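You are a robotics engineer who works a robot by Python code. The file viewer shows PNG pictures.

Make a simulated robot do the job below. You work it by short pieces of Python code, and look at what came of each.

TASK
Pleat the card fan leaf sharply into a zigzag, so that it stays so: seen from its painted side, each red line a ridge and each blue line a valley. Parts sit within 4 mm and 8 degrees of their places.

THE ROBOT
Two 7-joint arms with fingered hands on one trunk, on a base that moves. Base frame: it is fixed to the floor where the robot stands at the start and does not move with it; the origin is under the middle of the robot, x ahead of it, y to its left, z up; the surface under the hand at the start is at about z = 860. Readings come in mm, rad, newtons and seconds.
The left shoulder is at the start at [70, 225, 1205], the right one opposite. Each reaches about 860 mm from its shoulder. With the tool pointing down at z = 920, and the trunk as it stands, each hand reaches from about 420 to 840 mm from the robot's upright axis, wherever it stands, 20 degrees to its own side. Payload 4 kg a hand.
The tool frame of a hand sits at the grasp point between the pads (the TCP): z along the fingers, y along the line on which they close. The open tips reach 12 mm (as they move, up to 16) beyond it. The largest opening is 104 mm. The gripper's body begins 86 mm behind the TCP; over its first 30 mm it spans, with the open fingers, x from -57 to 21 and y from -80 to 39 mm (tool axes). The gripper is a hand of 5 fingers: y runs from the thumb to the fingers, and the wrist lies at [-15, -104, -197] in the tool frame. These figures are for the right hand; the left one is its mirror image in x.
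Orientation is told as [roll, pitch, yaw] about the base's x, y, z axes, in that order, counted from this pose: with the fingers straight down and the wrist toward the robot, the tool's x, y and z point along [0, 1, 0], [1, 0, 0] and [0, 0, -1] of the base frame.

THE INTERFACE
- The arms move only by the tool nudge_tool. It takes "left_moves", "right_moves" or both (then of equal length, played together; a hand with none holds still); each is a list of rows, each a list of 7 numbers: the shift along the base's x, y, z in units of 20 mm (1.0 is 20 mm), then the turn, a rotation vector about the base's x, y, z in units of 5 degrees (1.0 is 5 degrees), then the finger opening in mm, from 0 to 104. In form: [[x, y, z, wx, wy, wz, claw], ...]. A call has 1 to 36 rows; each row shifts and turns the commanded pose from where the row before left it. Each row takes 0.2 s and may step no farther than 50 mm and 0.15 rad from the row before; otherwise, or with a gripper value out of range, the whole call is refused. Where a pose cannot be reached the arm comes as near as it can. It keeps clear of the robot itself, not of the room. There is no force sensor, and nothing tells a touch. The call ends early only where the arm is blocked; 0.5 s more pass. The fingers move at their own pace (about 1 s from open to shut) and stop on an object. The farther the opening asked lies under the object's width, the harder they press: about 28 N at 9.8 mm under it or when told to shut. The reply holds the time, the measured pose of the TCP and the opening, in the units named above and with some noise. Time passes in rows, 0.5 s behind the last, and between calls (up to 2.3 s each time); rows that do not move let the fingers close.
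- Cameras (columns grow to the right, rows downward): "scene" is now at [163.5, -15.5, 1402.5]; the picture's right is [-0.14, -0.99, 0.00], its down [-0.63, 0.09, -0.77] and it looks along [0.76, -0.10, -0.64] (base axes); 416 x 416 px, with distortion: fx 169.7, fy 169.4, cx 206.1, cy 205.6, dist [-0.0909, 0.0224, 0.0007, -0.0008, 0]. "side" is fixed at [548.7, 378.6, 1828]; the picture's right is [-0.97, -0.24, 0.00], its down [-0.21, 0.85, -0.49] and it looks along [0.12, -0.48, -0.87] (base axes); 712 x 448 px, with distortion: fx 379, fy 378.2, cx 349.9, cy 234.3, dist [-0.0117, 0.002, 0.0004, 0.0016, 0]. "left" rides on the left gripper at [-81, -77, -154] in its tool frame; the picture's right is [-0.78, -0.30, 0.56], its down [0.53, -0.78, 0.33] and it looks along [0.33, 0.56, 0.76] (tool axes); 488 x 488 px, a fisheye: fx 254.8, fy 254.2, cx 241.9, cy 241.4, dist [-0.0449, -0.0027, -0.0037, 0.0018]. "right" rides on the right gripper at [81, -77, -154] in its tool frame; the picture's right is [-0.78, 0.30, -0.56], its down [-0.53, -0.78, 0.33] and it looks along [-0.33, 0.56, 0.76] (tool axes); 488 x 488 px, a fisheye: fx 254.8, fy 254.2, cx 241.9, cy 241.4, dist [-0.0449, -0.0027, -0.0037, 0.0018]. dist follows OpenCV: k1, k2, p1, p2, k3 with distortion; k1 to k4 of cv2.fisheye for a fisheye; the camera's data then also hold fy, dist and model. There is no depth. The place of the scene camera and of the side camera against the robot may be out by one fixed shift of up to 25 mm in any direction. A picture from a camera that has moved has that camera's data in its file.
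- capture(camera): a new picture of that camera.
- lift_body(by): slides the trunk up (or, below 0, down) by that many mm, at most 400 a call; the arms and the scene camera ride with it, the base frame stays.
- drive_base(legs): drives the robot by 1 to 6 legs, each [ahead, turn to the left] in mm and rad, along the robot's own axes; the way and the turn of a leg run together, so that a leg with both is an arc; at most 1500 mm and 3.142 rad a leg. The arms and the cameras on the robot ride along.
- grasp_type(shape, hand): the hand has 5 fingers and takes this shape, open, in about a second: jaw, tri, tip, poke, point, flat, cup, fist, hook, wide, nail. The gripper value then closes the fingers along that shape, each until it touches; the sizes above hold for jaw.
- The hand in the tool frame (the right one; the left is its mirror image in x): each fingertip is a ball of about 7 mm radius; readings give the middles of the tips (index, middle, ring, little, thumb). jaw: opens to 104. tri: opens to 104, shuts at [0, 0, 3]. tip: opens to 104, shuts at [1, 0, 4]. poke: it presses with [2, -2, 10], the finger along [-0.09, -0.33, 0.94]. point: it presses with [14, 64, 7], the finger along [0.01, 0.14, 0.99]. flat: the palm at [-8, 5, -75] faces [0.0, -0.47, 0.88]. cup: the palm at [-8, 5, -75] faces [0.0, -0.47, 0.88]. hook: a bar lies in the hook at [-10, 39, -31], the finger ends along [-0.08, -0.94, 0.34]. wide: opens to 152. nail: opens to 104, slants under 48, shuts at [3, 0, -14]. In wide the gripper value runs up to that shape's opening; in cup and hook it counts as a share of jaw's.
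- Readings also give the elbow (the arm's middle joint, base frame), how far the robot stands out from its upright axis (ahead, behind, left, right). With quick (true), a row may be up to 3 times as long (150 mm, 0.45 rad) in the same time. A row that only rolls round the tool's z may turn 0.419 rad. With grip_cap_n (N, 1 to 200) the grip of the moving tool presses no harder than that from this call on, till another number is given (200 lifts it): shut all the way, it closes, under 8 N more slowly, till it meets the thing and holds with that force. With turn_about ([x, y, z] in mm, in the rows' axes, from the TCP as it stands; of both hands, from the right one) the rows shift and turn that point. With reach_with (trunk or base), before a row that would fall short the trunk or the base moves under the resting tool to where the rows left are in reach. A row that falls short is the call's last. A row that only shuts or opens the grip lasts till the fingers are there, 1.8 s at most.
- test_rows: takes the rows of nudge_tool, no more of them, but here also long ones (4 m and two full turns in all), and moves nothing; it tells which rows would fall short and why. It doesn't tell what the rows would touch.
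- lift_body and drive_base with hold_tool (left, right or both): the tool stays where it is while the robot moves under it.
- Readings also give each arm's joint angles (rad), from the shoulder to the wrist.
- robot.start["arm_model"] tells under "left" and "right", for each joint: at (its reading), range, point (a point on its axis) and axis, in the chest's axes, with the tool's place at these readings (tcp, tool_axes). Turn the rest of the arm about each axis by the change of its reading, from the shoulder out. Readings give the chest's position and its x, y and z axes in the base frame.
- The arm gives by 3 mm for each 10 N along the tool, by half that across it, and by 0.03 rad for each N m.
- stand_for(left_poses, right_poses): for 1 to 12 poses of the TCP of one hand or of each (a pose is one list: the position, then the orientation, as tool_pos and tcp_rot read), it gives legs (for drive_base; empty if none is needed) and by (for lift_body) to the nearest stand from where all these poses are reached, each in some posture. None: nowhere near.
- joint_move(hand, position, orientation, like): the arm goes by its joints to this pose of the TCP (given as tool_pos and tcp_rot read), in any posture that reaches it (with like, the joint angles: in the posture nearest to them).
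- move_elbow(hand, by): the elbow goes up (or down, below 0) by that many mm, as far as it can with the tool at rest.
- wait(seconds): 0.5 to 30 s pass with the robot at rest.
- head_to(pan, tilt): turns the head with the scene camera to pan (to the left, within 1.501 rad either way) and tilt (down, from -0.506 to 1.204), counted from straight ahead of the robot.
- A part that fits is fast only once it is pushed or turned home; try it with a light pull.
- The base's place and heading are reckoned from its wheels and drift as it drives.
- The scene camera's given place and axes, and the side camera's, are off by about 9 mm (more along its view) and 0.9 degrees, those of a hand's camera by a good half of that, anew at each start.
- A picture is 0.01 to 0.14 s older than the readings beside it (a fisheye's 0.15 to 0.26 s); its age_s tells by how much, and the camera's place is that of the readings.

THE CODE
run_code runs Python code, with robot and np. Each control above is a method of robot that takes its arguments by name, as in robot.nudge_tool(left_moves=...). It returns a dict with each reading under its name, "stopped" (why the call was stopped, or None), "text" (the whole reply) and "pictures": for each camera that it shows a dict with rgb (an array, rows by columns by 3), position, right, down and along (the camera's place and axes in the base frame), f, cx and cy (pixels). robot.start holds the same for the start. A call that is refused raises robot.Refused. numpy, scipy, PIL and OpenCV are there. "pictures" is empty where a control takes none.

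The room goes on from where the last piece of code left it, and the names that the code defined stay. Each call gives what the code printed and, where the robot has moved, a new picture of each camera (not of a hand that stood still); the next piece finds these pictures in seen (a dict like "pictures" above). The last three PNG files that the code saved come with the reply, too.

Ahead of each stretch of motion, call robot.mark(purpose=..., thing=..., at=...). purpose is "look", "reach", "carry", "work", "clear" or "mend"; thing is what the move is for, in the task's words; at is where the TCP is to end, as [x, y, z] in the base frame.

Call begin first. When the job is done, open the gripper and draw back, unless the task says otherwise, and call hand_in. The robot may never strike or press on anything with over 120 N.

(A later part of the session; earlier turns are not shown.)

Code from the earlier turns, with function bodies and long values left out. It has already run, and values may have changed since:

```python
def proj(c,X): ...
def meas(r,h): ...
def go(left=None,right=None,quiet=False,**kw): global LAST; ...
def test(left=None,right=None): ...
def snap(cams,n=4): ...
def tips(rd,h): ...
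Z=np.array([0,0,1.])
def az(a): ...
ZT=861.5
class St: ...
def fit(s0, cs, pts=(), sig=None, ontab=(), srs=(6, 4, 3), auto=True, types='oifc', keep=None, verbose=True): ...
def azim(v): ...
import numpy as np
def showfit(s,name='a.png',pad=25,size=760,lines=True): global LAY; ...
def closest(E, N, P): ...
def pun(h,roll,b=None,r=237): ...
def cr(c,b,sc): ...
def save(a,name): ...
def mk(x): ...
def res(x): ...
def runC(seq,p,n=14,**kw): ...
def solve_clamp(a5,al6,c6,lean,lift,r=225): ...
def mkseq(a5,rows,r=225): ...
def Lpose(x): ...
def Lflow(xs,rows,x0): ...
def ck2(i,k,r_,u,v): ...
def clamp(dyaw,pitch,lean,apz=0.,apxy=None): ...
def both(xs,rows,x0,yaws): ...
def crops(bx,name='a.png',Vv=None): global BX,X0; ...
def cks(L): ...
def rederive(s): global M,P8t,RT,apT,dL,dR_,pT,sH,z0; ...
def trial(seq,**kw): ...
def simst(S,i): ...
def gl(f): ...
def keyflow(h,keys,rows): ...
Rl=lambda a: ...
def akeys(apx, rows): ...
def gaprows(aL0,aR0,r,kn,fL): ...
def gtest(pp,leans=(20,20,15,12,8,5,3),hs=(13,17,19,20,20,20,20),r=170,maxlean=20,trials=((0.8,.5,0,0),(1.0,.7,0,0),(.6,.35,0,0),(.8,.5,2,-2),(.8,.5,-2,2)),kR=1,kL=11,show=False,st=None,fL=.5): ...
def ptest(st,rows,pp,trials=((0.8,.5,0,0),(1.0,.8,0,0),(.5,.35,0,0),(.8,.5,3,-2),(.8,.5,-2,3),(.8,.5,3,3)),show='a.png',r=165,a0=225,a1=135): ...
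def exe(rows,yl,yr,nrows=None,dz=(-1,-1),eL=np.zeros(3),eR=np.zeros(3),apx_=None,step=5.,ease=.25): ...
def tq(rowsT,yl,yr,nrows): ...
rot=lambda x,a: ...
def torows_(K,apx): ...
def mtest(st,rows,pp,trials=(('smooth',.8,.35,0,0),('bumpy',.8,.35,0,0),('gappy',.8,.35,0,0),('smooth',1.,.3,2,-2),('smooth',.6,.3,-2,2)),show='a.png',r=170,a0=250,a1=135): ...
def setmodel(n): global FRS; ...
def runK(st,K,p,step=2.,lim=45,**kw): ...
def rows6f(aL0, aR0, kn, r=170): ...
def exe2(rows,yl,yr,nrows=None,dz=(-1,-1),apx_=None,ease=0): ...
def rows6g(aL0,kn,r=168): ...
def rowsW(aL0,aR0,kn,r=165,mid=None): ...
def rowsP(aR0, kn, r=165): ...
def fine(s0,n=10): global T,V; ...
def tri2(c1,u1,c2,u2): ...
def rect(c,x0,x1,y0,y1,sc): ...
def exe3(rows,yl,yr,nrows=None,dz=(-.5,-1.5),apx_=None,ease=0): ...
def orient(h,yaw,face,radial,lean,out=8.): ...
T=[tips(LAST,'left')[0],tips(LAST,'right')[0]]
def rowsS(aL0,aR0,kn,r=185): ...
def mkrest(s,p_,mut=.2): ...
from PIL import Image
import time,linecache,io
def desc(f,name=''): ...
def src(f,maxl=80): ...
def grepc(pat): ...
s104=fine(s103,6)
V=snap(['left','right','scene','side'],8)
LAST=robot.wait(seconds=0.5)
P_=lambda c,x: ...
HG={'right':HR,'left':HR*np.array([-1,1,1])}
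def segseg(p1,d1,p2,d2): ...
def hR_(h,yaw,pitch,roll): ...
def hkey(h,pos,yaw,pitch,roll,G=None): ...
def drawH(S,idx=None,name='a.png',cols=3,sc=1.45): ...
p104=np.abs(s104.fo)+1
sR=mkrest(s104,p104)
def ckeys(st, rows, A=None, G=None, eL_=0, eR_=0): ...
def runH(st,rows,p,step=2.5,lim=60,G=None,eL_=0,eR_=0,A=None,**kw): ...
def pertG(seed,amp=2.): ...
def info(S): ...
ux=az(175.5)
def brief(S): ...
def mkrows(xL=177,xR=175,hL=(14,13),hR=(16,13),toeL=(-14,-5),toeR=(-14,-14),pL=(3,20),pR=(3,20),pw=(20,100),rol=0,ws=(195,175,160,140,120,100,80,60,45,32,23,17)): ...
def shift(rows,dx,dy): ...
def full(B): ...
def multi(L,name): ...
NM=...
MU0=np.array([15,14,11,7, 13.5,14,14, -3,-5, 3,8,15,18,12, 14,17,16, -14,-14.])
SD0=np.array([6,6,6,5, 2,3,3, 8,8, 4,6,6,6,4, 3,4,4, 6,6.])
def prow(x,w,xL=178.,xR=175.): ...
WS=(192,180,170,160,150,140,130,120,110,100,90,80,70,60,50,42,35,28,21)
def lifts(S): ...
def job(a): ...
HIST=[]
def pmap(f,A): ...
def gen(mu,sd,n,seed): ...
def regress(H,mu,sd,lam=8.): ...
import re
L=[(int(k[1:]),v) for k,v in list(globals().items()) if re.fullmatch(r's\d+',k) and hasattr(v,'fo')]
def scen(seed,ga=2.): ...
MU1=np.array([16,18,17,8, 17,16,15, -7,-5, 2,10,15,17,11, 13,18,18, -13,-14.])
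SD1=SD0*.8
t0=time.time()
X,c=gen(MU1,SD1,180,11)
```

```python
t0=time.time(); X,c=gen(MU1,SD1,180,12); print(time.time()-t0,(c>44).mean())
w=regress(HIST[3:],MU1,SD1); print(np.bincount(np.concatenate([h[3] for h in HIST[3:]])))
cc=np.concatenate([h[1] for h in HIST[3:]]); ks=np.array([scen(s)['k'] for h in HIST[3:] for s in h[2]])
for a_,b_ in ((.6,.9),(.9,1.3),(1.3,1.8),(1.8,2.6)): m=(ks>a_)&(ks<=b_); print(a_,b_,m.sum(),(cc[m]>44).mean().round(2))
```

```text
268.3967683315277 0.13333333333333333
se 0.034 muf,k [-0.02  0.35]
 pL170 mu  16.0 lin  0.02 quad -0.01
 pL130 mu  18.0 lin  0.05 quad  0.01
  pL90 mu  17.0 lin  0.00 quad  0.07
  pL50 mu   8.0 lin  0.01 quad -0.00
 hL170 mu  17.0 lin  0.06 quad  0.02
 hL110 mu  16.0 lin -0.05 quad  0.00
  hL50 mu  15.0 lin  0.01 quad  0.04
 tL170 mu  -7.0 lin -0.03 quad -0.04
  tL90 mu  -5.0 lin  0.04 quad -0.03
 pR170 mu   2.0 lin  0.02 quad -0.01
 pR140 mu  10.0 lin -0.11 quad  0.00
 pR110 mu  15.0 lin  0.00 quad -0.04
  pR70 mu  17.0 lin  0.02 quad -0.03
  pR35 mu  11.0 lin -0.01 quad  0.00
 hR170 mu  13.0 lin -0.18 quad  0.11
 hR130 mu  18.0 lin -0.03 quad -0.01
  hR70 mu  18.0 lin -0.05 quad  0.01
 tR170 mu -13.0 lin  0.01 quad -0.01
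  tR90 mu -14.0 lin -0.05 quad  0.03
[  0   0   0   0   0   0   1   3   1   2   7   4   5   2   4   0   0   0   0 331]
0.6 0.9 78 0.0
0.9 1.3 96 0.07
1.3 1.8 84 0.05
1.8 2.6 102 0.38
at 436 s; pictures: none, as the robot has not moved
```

```python
MU2=np.array([15,16,17,8, 16,17,15, -6,-7, 2,13,15,17,11, 17,19,19, -13,-12.])
t0=time.time(); X,c=gen(MU2,SD1*0,0+1,20) if False else (None,None)
A_=[(MU2,20000+i) for i in range(100)]; r=pmap(job,A_); c=np.array([q[0] for q in r]); ks=np.array([scen(a[1])['k'] for a in A_])
print(time.time()-t0,(c>44).mean()); o=np.argsort(ks); print([(round(ks[i],1),int(c[i])) for i in o])
S=runH(sR,[prow(MU2,w) for w in WS]+[prow(MU2,17)],p104,step=3,muf=.35,mut=.2); print(info(S)); drawH(S,idx=[0,1,2,3,5,7,9,11,13,15,17,19],name='a.png')
```

```text
140.75752902030945 0.12
[(np.float64(0.6), 0), (np.float64(0.6), 0), (np.float64(0.6), 0), (np.float64(0.6), 2), (np.float64(0.6), 1), (np.float64(0.6), 2), (np.float64(0.6), 1), (np.float64(0.6), 0), (np.float64(0.6), 0), (np.float64(0.6), 1), (np.float64(0.6), 1), (np.float64(0.6), 1), (np.float64(0.7), 0), (np.float64(0.7), 0), (np.float64(0.7), 1), (np.float64(0.7), 0), (np.float64(0.7), 0), (np.float64(0.7), 1), (np.float64(0.7), 1), (np.float64(0.7), 0), (np.float64(0.7), 0), (np.float64(0.8), 1), (np.float64(0.8), 1), (np.float64(0.8), 1), (np.float64(0.8), 1), (np.float64(0.8), 2), (np.float64(0.8), 0), (np.float64(0.8), 1), (np.float64(0.8), 0), (np.float64(0.8), 0), (np.float64(0.9), 1), (np.float64(0.9), 10), (np.float64(0.9), 1), (np.float64(0.9), 50), (np.float64(0.9), 2), (np.float64(0.9), 0), (np.float64(0.9), 1), (np.float64(0.9), 1), (np.float64(1.0), 4), (np.float64(1.0), 0), (np.float64(1.0), 1), (np.float64(1.1), 0), (np.float64(1.1), 3), (np.float64(1.2), 3), (np.float64(1.2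), 0), (np.float64(1.2), 1), (np.float64(1.2), 0), (np.float64(1.2), 6), (np.float64(1.2), 10), (np.float64(1.2), 1), (np.float64(1.2), 3), (np.float64(1.2), 1), (np.float64(1.2), 5), (np.float64(1.2), 0), (np.float64(1.2), 5), (np.float64(1.3), 1), (np.float64(1.3), 1), (np.float64(1.4), 6), (np.float64(1.4), 5), (np.float64(1.4), 0), (np.float64(1.4), 3), (np.float64(1.4), 5), (np.float64(1.4), 3), (np.float64(1.5), 52), (np.float64(1.5), 3), (np.float64(1.5), 3), (np.float64(1.5), 1), (np.float64(1.6), 1), (np.float64(1.6), 45), (np.float64(1.6), 1), (np.float64(1.6), 16), (np.float64(1.7), 0), (np.float64(1.7), 4), (np.float64(1.7), 1), (np.float64(1.7), 45), (np.float64(1.8), 2), (np.float64(1.8), 1), (np.float64(1.8), 2), (np.float64(1.8), 2), (np.float64(1.9), 1), (np.float64(1.9), 3), (np.float64(1.9), 45), (np.float64(1.9), 15), (np.float64(1.9), 2), (np.float64(1.9), 5), (np.float64(1.9), 45), (np.float64(1.9), 2), (np.float64(1.9), 0), (np.float64(2.1), 3), (np.float64(2.1), 45), (np.float64(2.1), 1), (np.float64(2.3), 0), (np.float64(2.3), 5), (np.float64(2.3), 45), (np.float64(2.4), 52), (np.float64(2.4), 0), (np.float64(2.4), 45), (np.float64(2.5), 45), (np.float64(2.5), 5), (np.float64(2.5), 52)]
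set 104 104 104 104 104 104 104 104 104 104 up 2 Fmax 8 rT 234 234 n20
at 436 s; pictures: a.png
```

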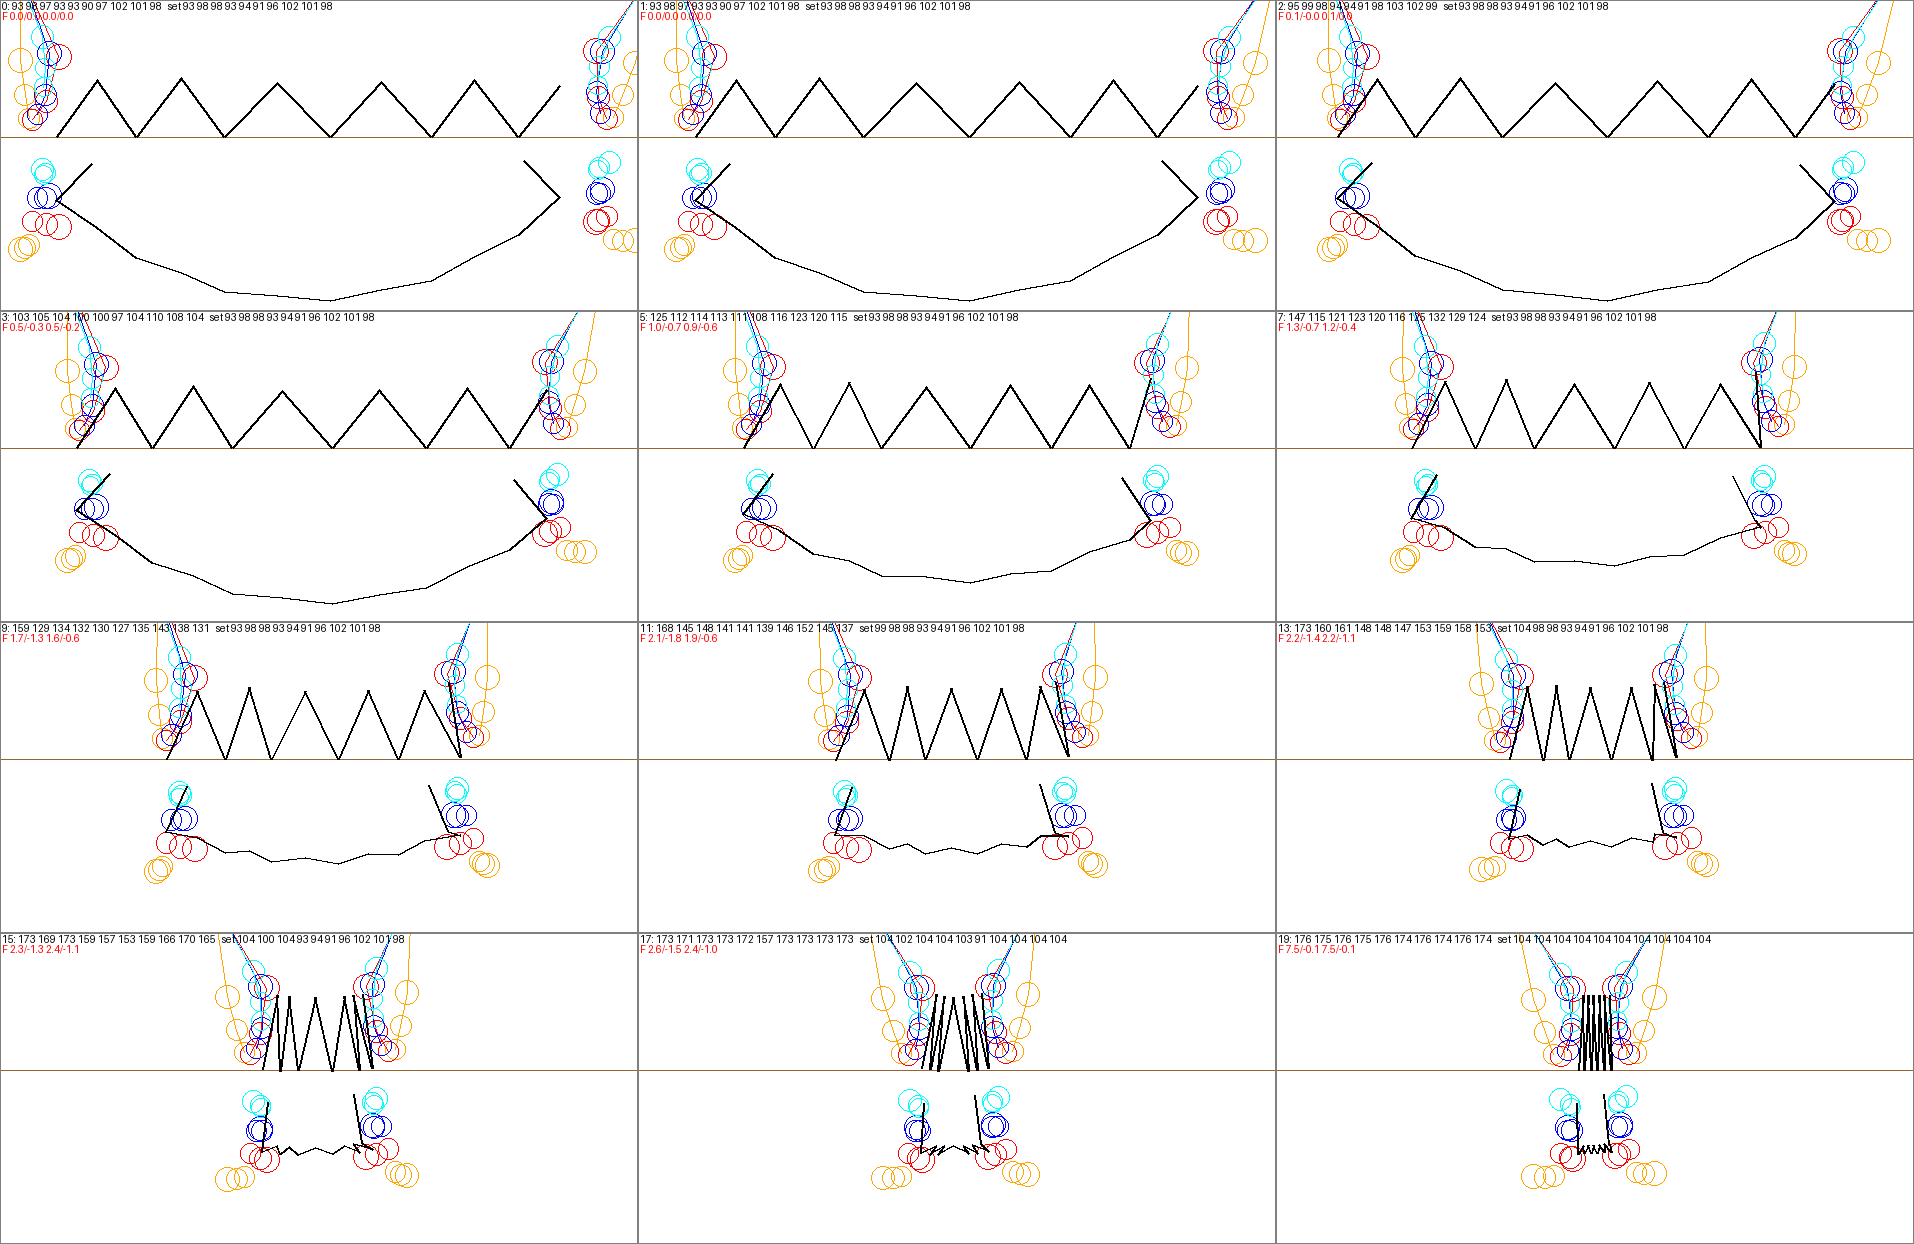

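```python
E_=s104.M()[1]; AA=(azim(E_[0])%360+azim(E_[11])%360)/2; a0=np.r_[s104.ap[:2],ZT]; print(AA)
ERR={'left':np.array([.4,-1,0.2]),'right':np.array([1.1,-1.1,2.8])}
def cpose(r,a_,A=None):
    A=AA if A is None else A
    pl=a_+az(A-90)*r[0]+az(A)*r[1]+Z*r[2]; Rl_=hR_('left',A-270+r[3],r[4],r[5])
    pr=a_+az(A+90)*r[6]+az(A)*r[7]+Z*r[8]; Rr_=hR_('right',A-90-r[9],r[10],r[11])
    return (pl-Rl_@HG['left'][2,0]-ERR['left'],Rl_,104.),(pr-Rr_@HG['right'][2,0]-ERR['right'],Rr_,104.)
def cflow(keys,rows):
    return keyflow('left',[k[0] for k in keys],rows),keyflow('right',[k[1] for k in keys],rows)
def hgeo(h,rd=None):
    rd=LAST if rd is None else rd; p,R=meas(rd,h); G=HG[h].copy(); d=np.array(rd[h+'_fingertips'])[:4]-G[:,0]
    G+=d[:,None]*np.array([1,.8,.5,0])[None,:,None]; return p+G@R.T
def clear(P,h,st):
    E,N=st.M()[1:3]; out=[]
    for p,R,_ in P:
        G=p+ERR[h]+HG[h]@R.T; X=np.concatenate([G[:,:3]*(1-u)+G[:,1:]*u for u in (0,.25,.5,.75)]).reshape(-1,3)-st.ap
        out.append(round(float(np.linalg.norm(X[:,None]-closest(E,N,X),axis=2).min()-8)))
    return out
r0=list(prow(MU2,196)); r0[2]+=6; r0[8]+=6
PL,PR=cflow([cpose(r0,a0),cpose(prow(MU2,180),a0)],[5,3])
print(clear(PL,'left',s104),clear(PR,'right',s104)); print([round(float((p+R@np.array([0,-60,1.]))[2]-ZT)) for p,R,_ in PR])
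a1=a0-az(AA)*100+az(AA-90)*25
K=[cpose(r0,a0),cpose(prow(MU2,180),a0),cpose(prow(MU2,162),a0)]+[cpose(prow(MU2,w),a1) for w in (158,130,100,70,50,35,17)]
QL,QR=cflow(K,[5,3,2,5,2,2,2,2,2,2]); print(test(QL,QR))
```

```text
175.71241052901115
[35, 29, 25, 23, 20, 16, 10, 4] [27, 24, 25, 23, 22, 19, 13, 6]
[47, 39, 32, 27, 23, 21, 19, 17]
every row is in reach
left fingertips at the last pose, as now bent (base frame): [[585.0, 84.0, 873.0], [601.0, 79.0, 872.0], [617.0, 74.0, 876.0], [632.0, 70.0, 895.0], [628.0, 194.0, 881.0]]
right fingertips at the last pose, as now bent (base frame): [[584.0, 29.0, 874.0], [601.0, 33.0, 873.0], [616.0, 37.0, 877.0], [633.0, 39.0, 896.0], [610.0, -84.0, 886.0]]
at 438 s; pictures: scene, side
```

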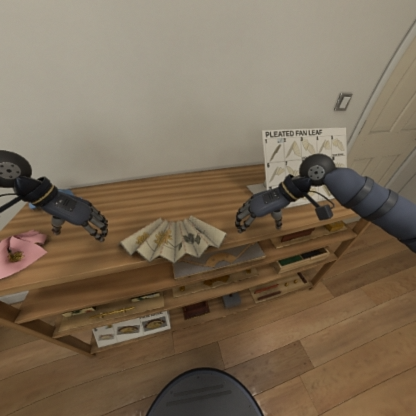

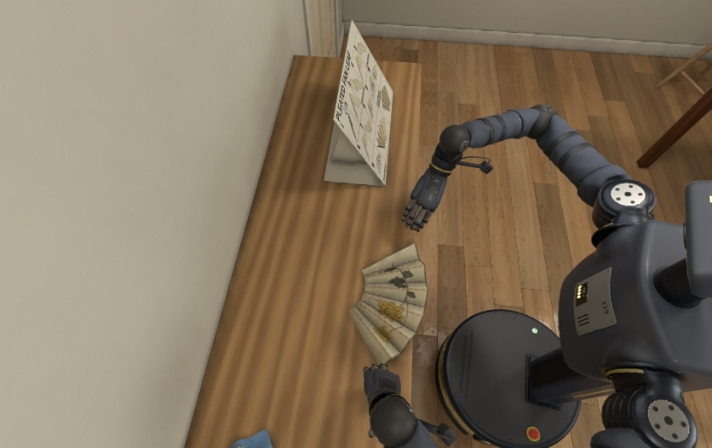

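```python
robot.mark(purpose='reach',thing='outer corners of the card fan leaf',at=[float(x) for x in PR[-1][0]])
go(PL,PR)
def report(s):
    E=s.M()[1]
    for h,k in (('left',11),('right',0)):
        G=hgeo(h); C=s.ap+E[k]*250; ux_=az(AA); uy_=az(AA+(90 if h=='left' else -90))
        hh=max(C[2],ZT+16); out=[]
        for f_ in (1,2):
            X=np.array([np.interp(hh,G[f_,:,2],G[f_,:,j]) for j in range(3)]); out.append((round(float((X-C)@ux_),1),round(float((X-C)@uy_),1)))
        print(h,'middle/ring rel. corner (along axis, inward):',out,'tip h',np.round(G[:3,0,2]-ZT,1),'corner h %.0f'%(C[2]-ZT))
def handsview(s,name='b.png',half=55,sc=4.3):
    from PIL import ImageDraw
    E=s.M()[1]; ims=[]
    for h,k in (('left',11),('right',0)):
        row=[]
        for cn in ('left','right','scene','side'):
            c=s.V[cn]; C=s.ap+E[k]*243; pc=np.ravel(proj(c,C))[:2]; d=np.linalg.norm(C-c['position']); hp=max(14,int(half*c['f']/d)); b=(int(pc[0]-hp),int(pc[1]-hp),int(pc[0]-hp)+2*hp,int(pc[1]-hp)+2*hp)
            row.append(np.array(Image.fromarray(np.clip(c['rgb']*1.35,0,255).astype(np.uint8)).crop(b).resize((470,470),Image.BICUBIC)))
        ims.append(np.hstack(row))
    save(np.vstack(ims),name)
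s105=fine(s104,4); report(s105); showfit(s105,'a.png'); handsview(s105)
```

```text
left pos [509.7 275.6 892.4] rpy [   0.1   15.2 -100.1] grip 97.6 err [-0.5 -0.4 -0.3] [ 0.2 -0.1  0.2] q [ 1.5   0.97 -1.42  1.61  1.88 -1.49 -1.12]
right pos [ 483.4 -212.5  880.6] rpy [-0.1  2.  98.7] grip 97.0 err [-0.5 -0.7  2.8] [ 0.  -0.1  0. ] q [ 1.2   0.96 -1.11  1.71  1.9  -1.43 -1.03]
apex [691.8  24.8 861.5] edge_d 217.1 folds [ -93.5   97.6  -97.4   92.8  -92.6   89.5  -96.2  103.2 -102.3   97.1]
 azim [-140.1 -148.6 -156.6 -164.4 -172.6  179.1  170.7  162.1  154.6  147.3  139.4  131.5]
 z_out [36.9  0.3 39.4 -0.5 37.7 -0.1 37.2  0.6 41.1 -0.5 38.9 -0.4]
 z_in [12.6  0.1 13.4 -0.1 12.9  0.  12.7  0.2 14.  -0.1 13.3 -0.1]
 d_out [  8.2 -11.7 -20.4 -30.4 -30.  -30.1 -19.4  -8.6  10.4  26.5  52.6  77.8]
 sd folds [2.6 1.4 1.3 1.4 1.4 1.5 1.3 1.7 1.4 2.3] rms 0.58 [21, 65, 17, 48]
left middle/ring rel. corner (along axis, inward): [(17.1, -2.4), (-1.0, -2.5)] tip h [12.9 11.5 16. ] corner h -0
right middle/ring rel. corner (along axis, inward): [(18.4, -13.8), (-0.7, -13.4)] tip h [14.  14.  16.8] corner h 37
r 279 az 135.3 h 12.9 ['P11 n=-5.2 s0=36.2 s1=22.1']
r 287 az 219.3 h 14.0 []
at 444 s; pictures: scene, right, left, side, a.png, b.png
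```

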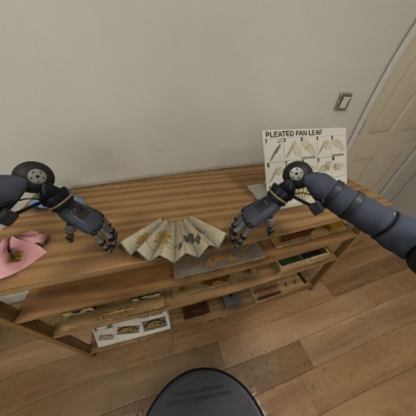

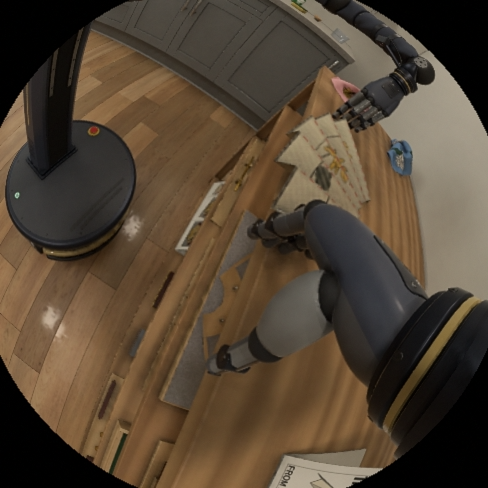

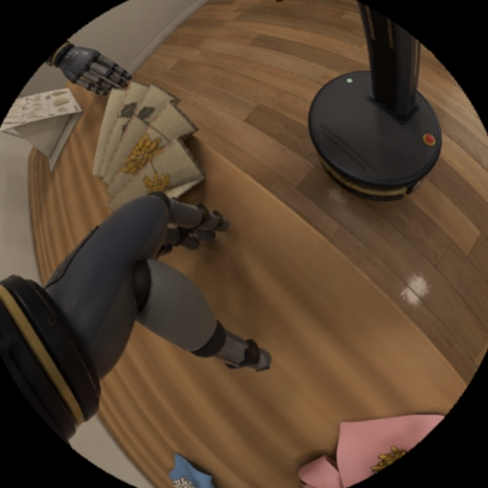

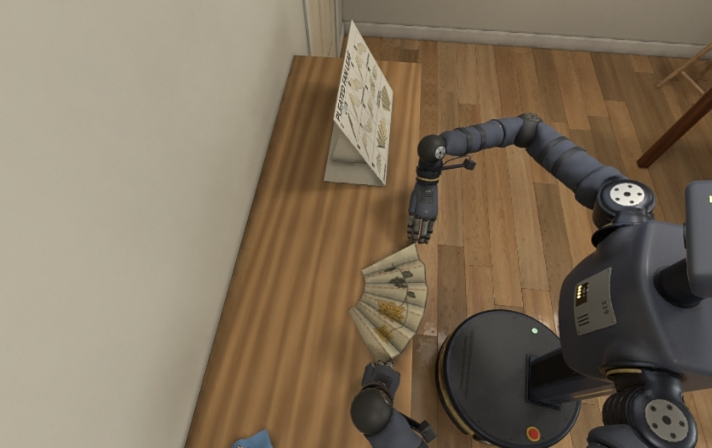

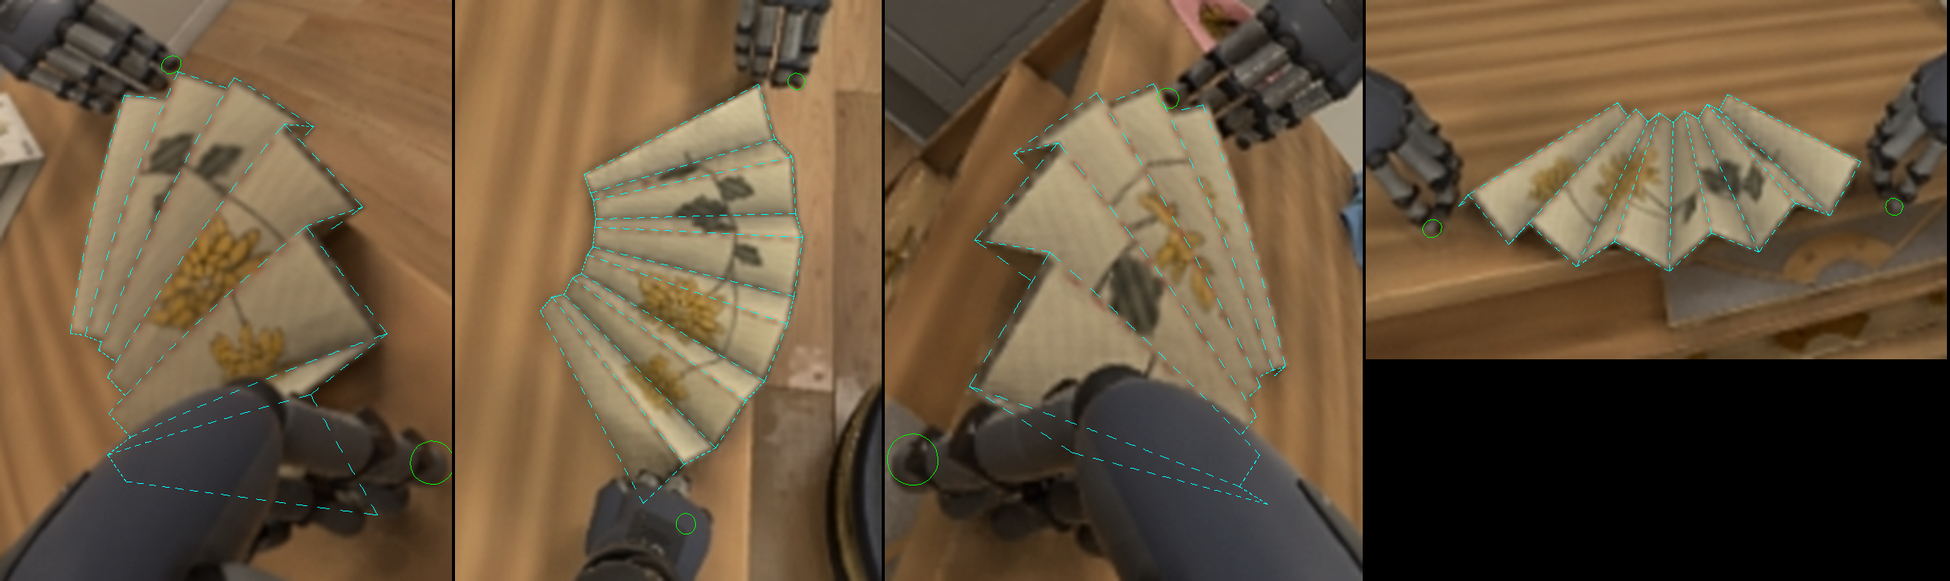

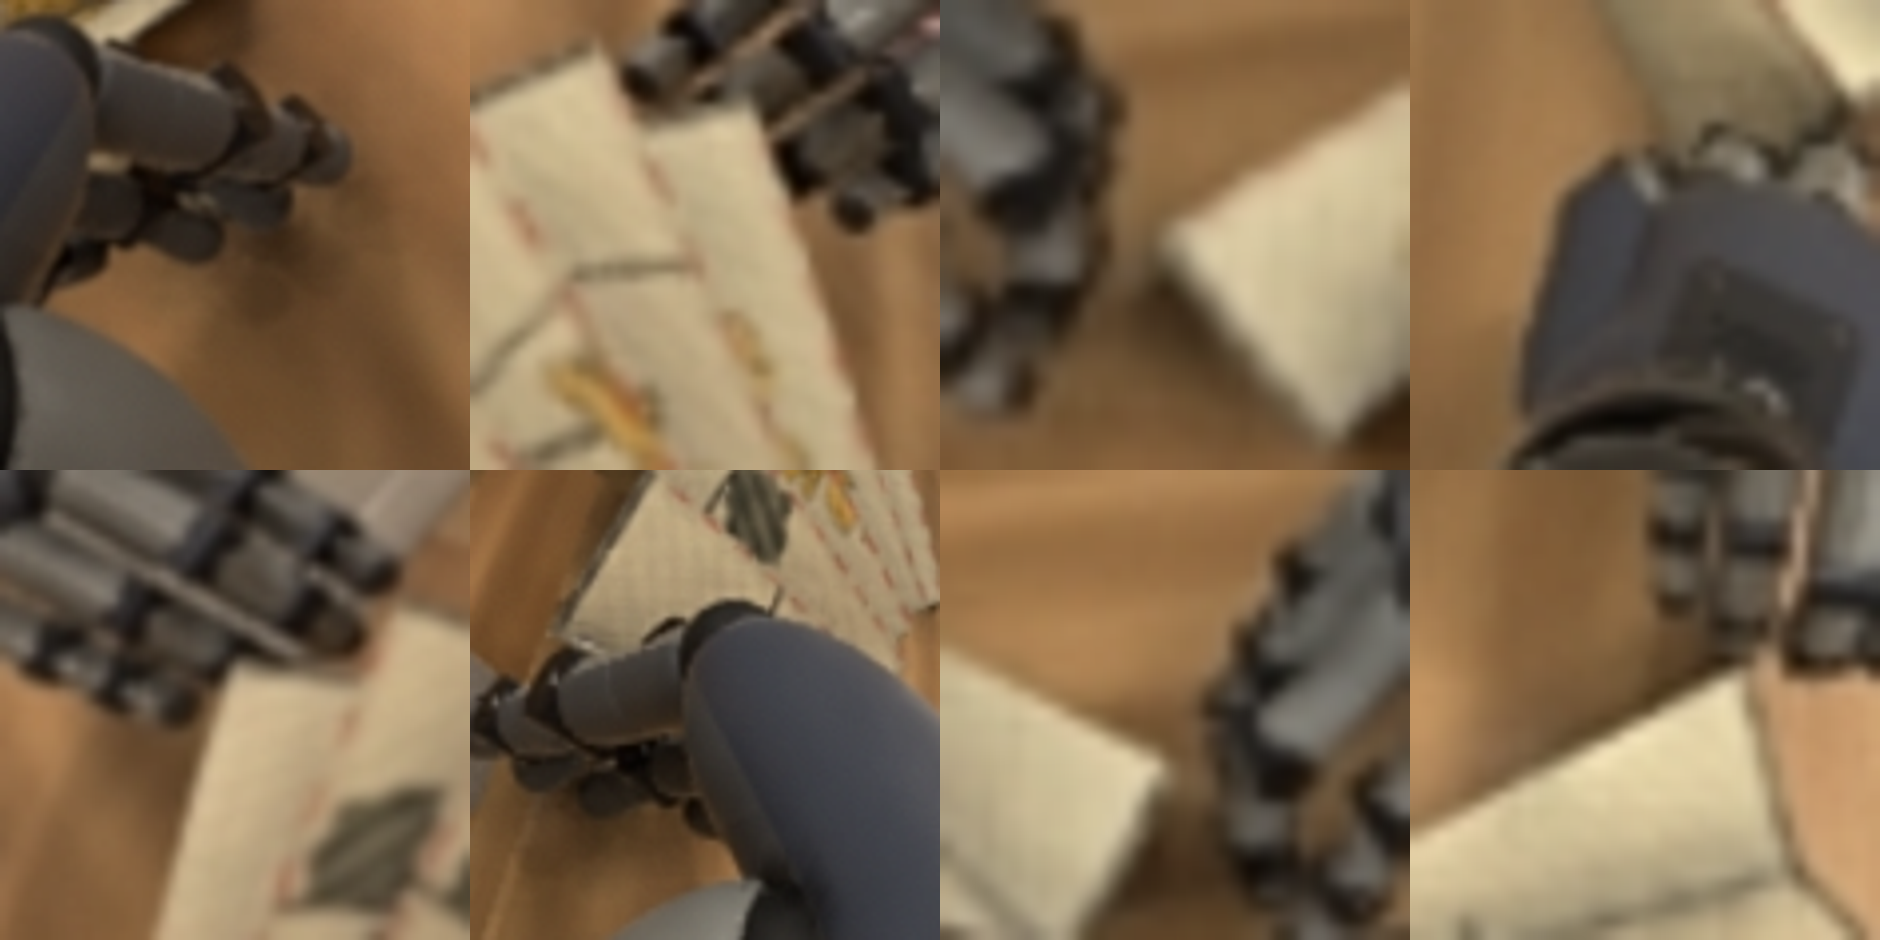

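```python
ERR={'left':np.array([0,-.6,0.]),'right':np.array([0,-.8,2.8])}
def prw(w,x=None): return prow(MU2 if x is None else x,w,xL=np.interp(w,[100,160],[178,177]),xR=np.interp(w,[100,160],[175,168]))
K=[cpose(prw(175),a0),cpose(prw(163),a0),cpose(prw(161),a0*.93+a1*.07),cpose(prw(158),a0*.07+a1*.93),cpose(prw(158),a1)]
PL,PR=cflow(K,[2,3,2,9,2]); print(test(PL,PR)[:40])
robot.mark(purpose='mend',thing='card fan leaf: slide it in from the edge by its outer corners',at=[float(x) for x in PR[-1][0]])
go(PL,PR)
def simto(st,rows,a_,**kw):
    g=St(np.r_[a_[:2],ZT],st.R,st.fo,st.kref); S=runH(g,rows,p104,step=3,A=AA,**{**dict(muf=.35,mut=.2),**kw}); return S
S=simto(sR,[prw(w) for w in (192,180,175,163,158)],a1); g=simst(S,-1)
def lookH(g,sig=None,srs=(8,5,3,3),n=3,ontab=(),pts=()):
    global V,T
    V=snap(['left','side','right','scene'],n); T=[tips(LAST,'left')[0],tips(LAST,'right')[0]]
    s=fit(g,[V['left'],V['side'],V['right'],V['scene']],sig=np.r_[6,6,2,3,3,4,[8]*10] if sig is None else sig,srs=srs,ontab=ontab,pts=pts); s.V=V
    report(s); showfit(s,'a.png'); handsview(s); return s
g.info(); s106=lookH(g)
```

```text
every row is in reach
left fingertips at
left pos [613.  271.3 893.7] rpy [   0.1   15.2 -100.1] grip 97.5 err [ 1.3 -0.2  0.3] [-0.1 -0.   0.3] q [ 1.54  0.67 -1.44  1.05  1.87 -1.57 -1.35]
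right pos [ 596.9 -174.6  886.3] rpy [-0.1  6.2 98.8] grip 97.0 err [ 2.  -2.7  3.4] [ 0.2 -0.1  0.2] q [ 1.36  0.59 -1.18  1.18  1.8  -1.54 -1.15]
apex [804.2  39.5 861.5] edge_d 330.5 folds [-104.1  107.4 -106.1  102.4 -101.7   98.5 -106.4  111.9 -109.9  105.5]
 azim [-144.4 -152.2 -159.2 -166.3 -173.8  178.7  170.9  163.1  156.4  149.7  142.5  135.3]
 z_out [39.7 -0.1 42.2 -0.  40.8 -0.  39.7 -0.  43.3 -0.  41.6 -0.1]
 z_in [13.5 -0.  14.3 -0.  13.9 -0.  13.5 -0.  14.7 -0.  14.2 -0. ]
 d_out [112.6  95.9  90.6  81.9  83.9  83.5  94.1 103.  119.9 133.2 156.5 177.8]
apex [807.3  38.2 861. ] edge_d 333.5 folds [-104.8  106.6 -108.4  103.7 -101.9  100.5 -105.8  109.3 -104.4  100.3]
 azim [-144.1 -151.5 -158.8 -165.7 -173.   179.5  171.7  164.2  157.1  150.4  142.3  135.1]
 z_out [42.1  1.1 42.3 -0.4 41.1  0.3 40.1 -0.6 41.5 -1.8 36.9 -4.9]
 z_in [14.   0.  14.  -0.5 13.6 -0.3 13.3 -0.6 13.7 -1.  12.2 -2. ]
 d_out [116.7 100.   94.   85.2  87.   86.   96.2 104.  121.1 134.4 159.6 181.3]
 sd folds [3.  1.4 1.6 1.4 1.9 1.6 1.8 1.8 2.  2.6] rms 0.76 [20, 62, 13, 53]
left middle/ring rel. corner (along axis, inward): [(17.1, 3.5), (-0.7, 4.3)] tip h [14.2 12.8 17.3] corner h -5
right middle/ring rel. corner (along axis, inward): [(12.0, -1.3), (-7.6, -1.6)] tip h [15.6 15.4 18.1] corner h 42
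r 276 az 139.7 h 14.2 ['P11 n=-6.0 s0=28.9 s1=28.8']
r 274 az 215.2 h 15.6 []
at 453 s; pictures: scene, right, left, side, a.png, b.png
```

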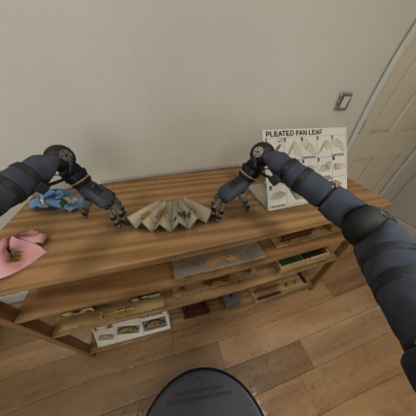

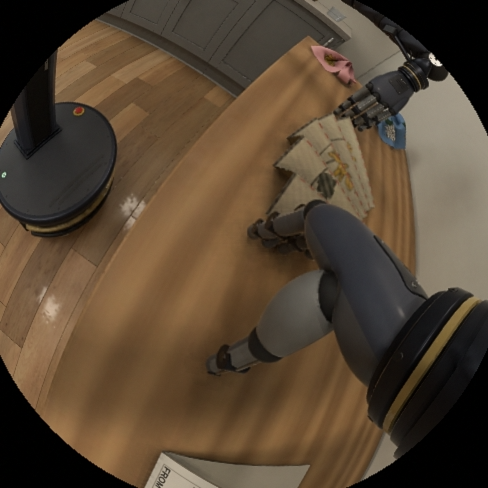

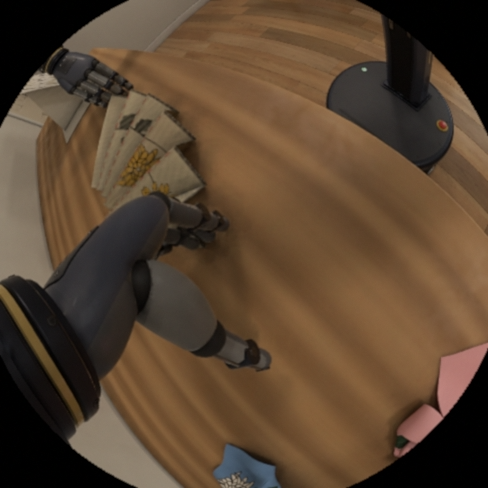

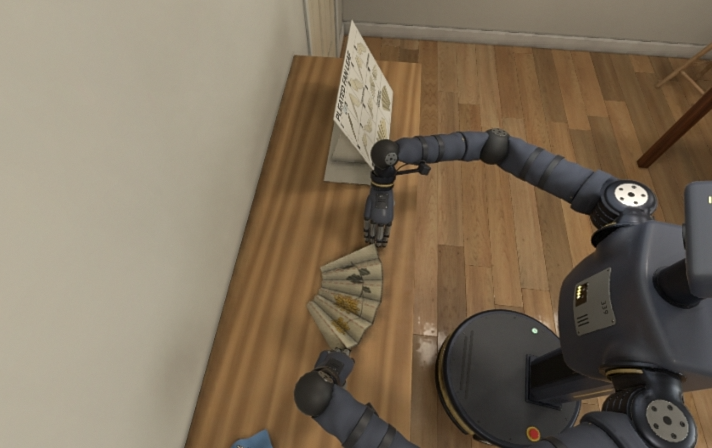

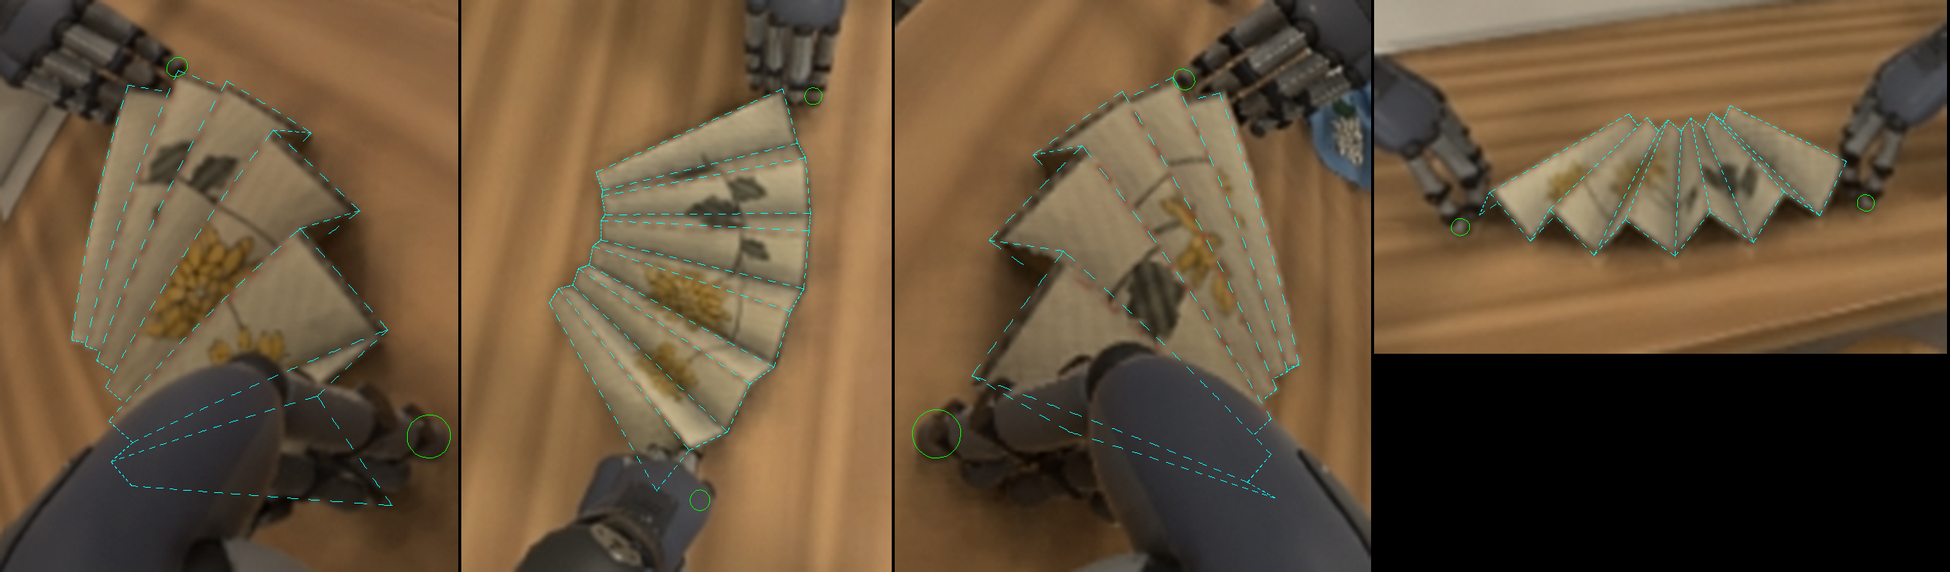

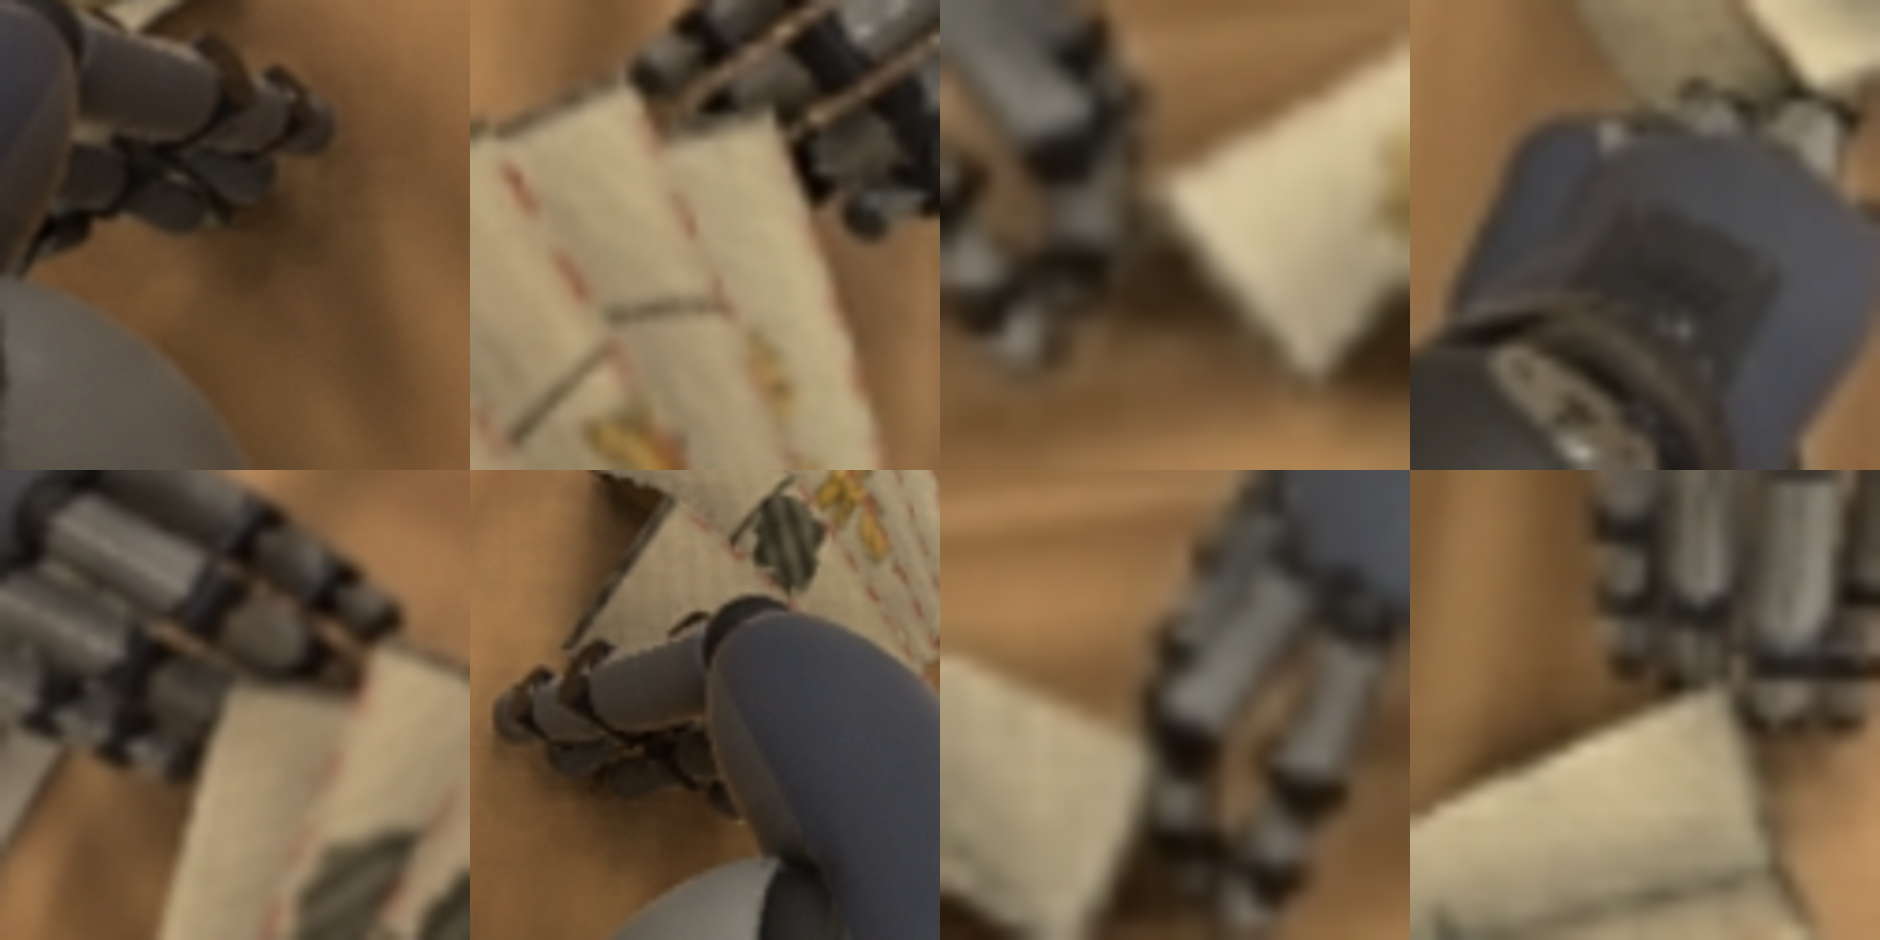

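```python
ERR={'left':np.array([1.,-.4,0.]),'right':np.array([1.5,-2.,3.])}
def closeto(ws,rows,x=None):
    PL,PR=cflow([cpose(prw(w,x),a1) for w in ws],rows)
    robot.mark(purpose='work',thing='gather and press the pleats of the card fan leaf',at=[float(v) for v in PR[-1][0]]); return go(PL,PR)
WD=[192,180,175,163,158]
closeto([148,140,134],[2,1,1]); WD+=[148,140,134]
S=simto(sR,[prw(w) for w in WD],a1+np.array([2,-1,0])); g=simst(S,-1); g.info(); s107=lookH(g)
```

```text
left pos [609.3 248.2 894.6] rpy [   0.    16.  -100.6] grip 97.5 err [0.4 0.3 0.2] [ 0.1 -0.   0.1] q [ 1.54  0.64 -1.44  1.1   1.85 -1.56 -1.29]
right pos [ 591.6 -146.1  895. ] rpy [-0.3 13.1 98.2] grip 97.0 err [-0.3 -2.   3.9] [ 0.3 -0.3  0. ] q [ 1.41  0.52 -1.23  1.23  1.7  -1.55 -1.02]
apex [821.   37.7 861.5] edge_d 347.0 folds [-134.   110.7 -115.   116.6 -114.4  110.1 -118.9  125.5 -123.1  118.7]
 azim [-152.4 -154.9 -161.7 -168.4 -174.7  179.   172.2  165.3  159.9  154.4  148.3  142.2]
 z_out [50.9 -0.  43.  -0.1 44.4 -0.  42.9 -0.  46.4 -0.  44.9 -0.1]
 z_in [17.3 -0.  14.6 -0.  15.1  0.  14.6  0.  15.8 -0.  15.3 -0. ]
 d_out [117.  108.6 105.   97.6 101.2  99.8 109.6 115.6 129.6 137.8 156.7 171.4]
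apex [822.3  35.9 862.8] edge_d 348.0 folds [-136.9  109.6 -112.6  121.8 -121.8  121.  -116.7  123.7 -132.1   99.9]
 azim [-152.4 -155.1 -161.2 -168.8 -174.5  179.6  173.6  167.9  160.9  156.7  151.1  141.7]
 z_out [47.2 -3.5 41.5  1.2 47.1  1.5 46.9  1.2 43.9 -4.9 41.4  9.2]
 z_in [16.9 -0.3 15.   1.3 16.9  1.4 16.8  1.3 15.8 -0.8 15.   4. ]
 d_out [117.1 109.4 106.   98.5 102.4 100.4 109.4 112.7 127.8 133.6 149.5 174.2]
 sd folds [2.  2.1 2.4 1.5 1.8 1.6 2.3 2.  3.3 3. ] rms 1.01 [16, 51, 8, 51]
left middle/ring rel. corner (along axis, inward): [(17.4, 2.6), (0.1, 3.7)] tip h [14.3 12.9 16.4] corner h 9
right middle/ring rel. corner (along axis, inward): [(14.1, 1.5), (-6.0, 0.1)] tip h [17.5 17.3 19.7] corner h 47
r 279 az 145.4 h 14.3 ['P11 n=-8.2 s0=41.3 s1=16.9']
r 276 az 207.8 h 17.5 ['P1 n=-8.8 s0=33.5 s1=24.1']
at 458 s; pictures: scene, right, left, side, a.png, b.png
```

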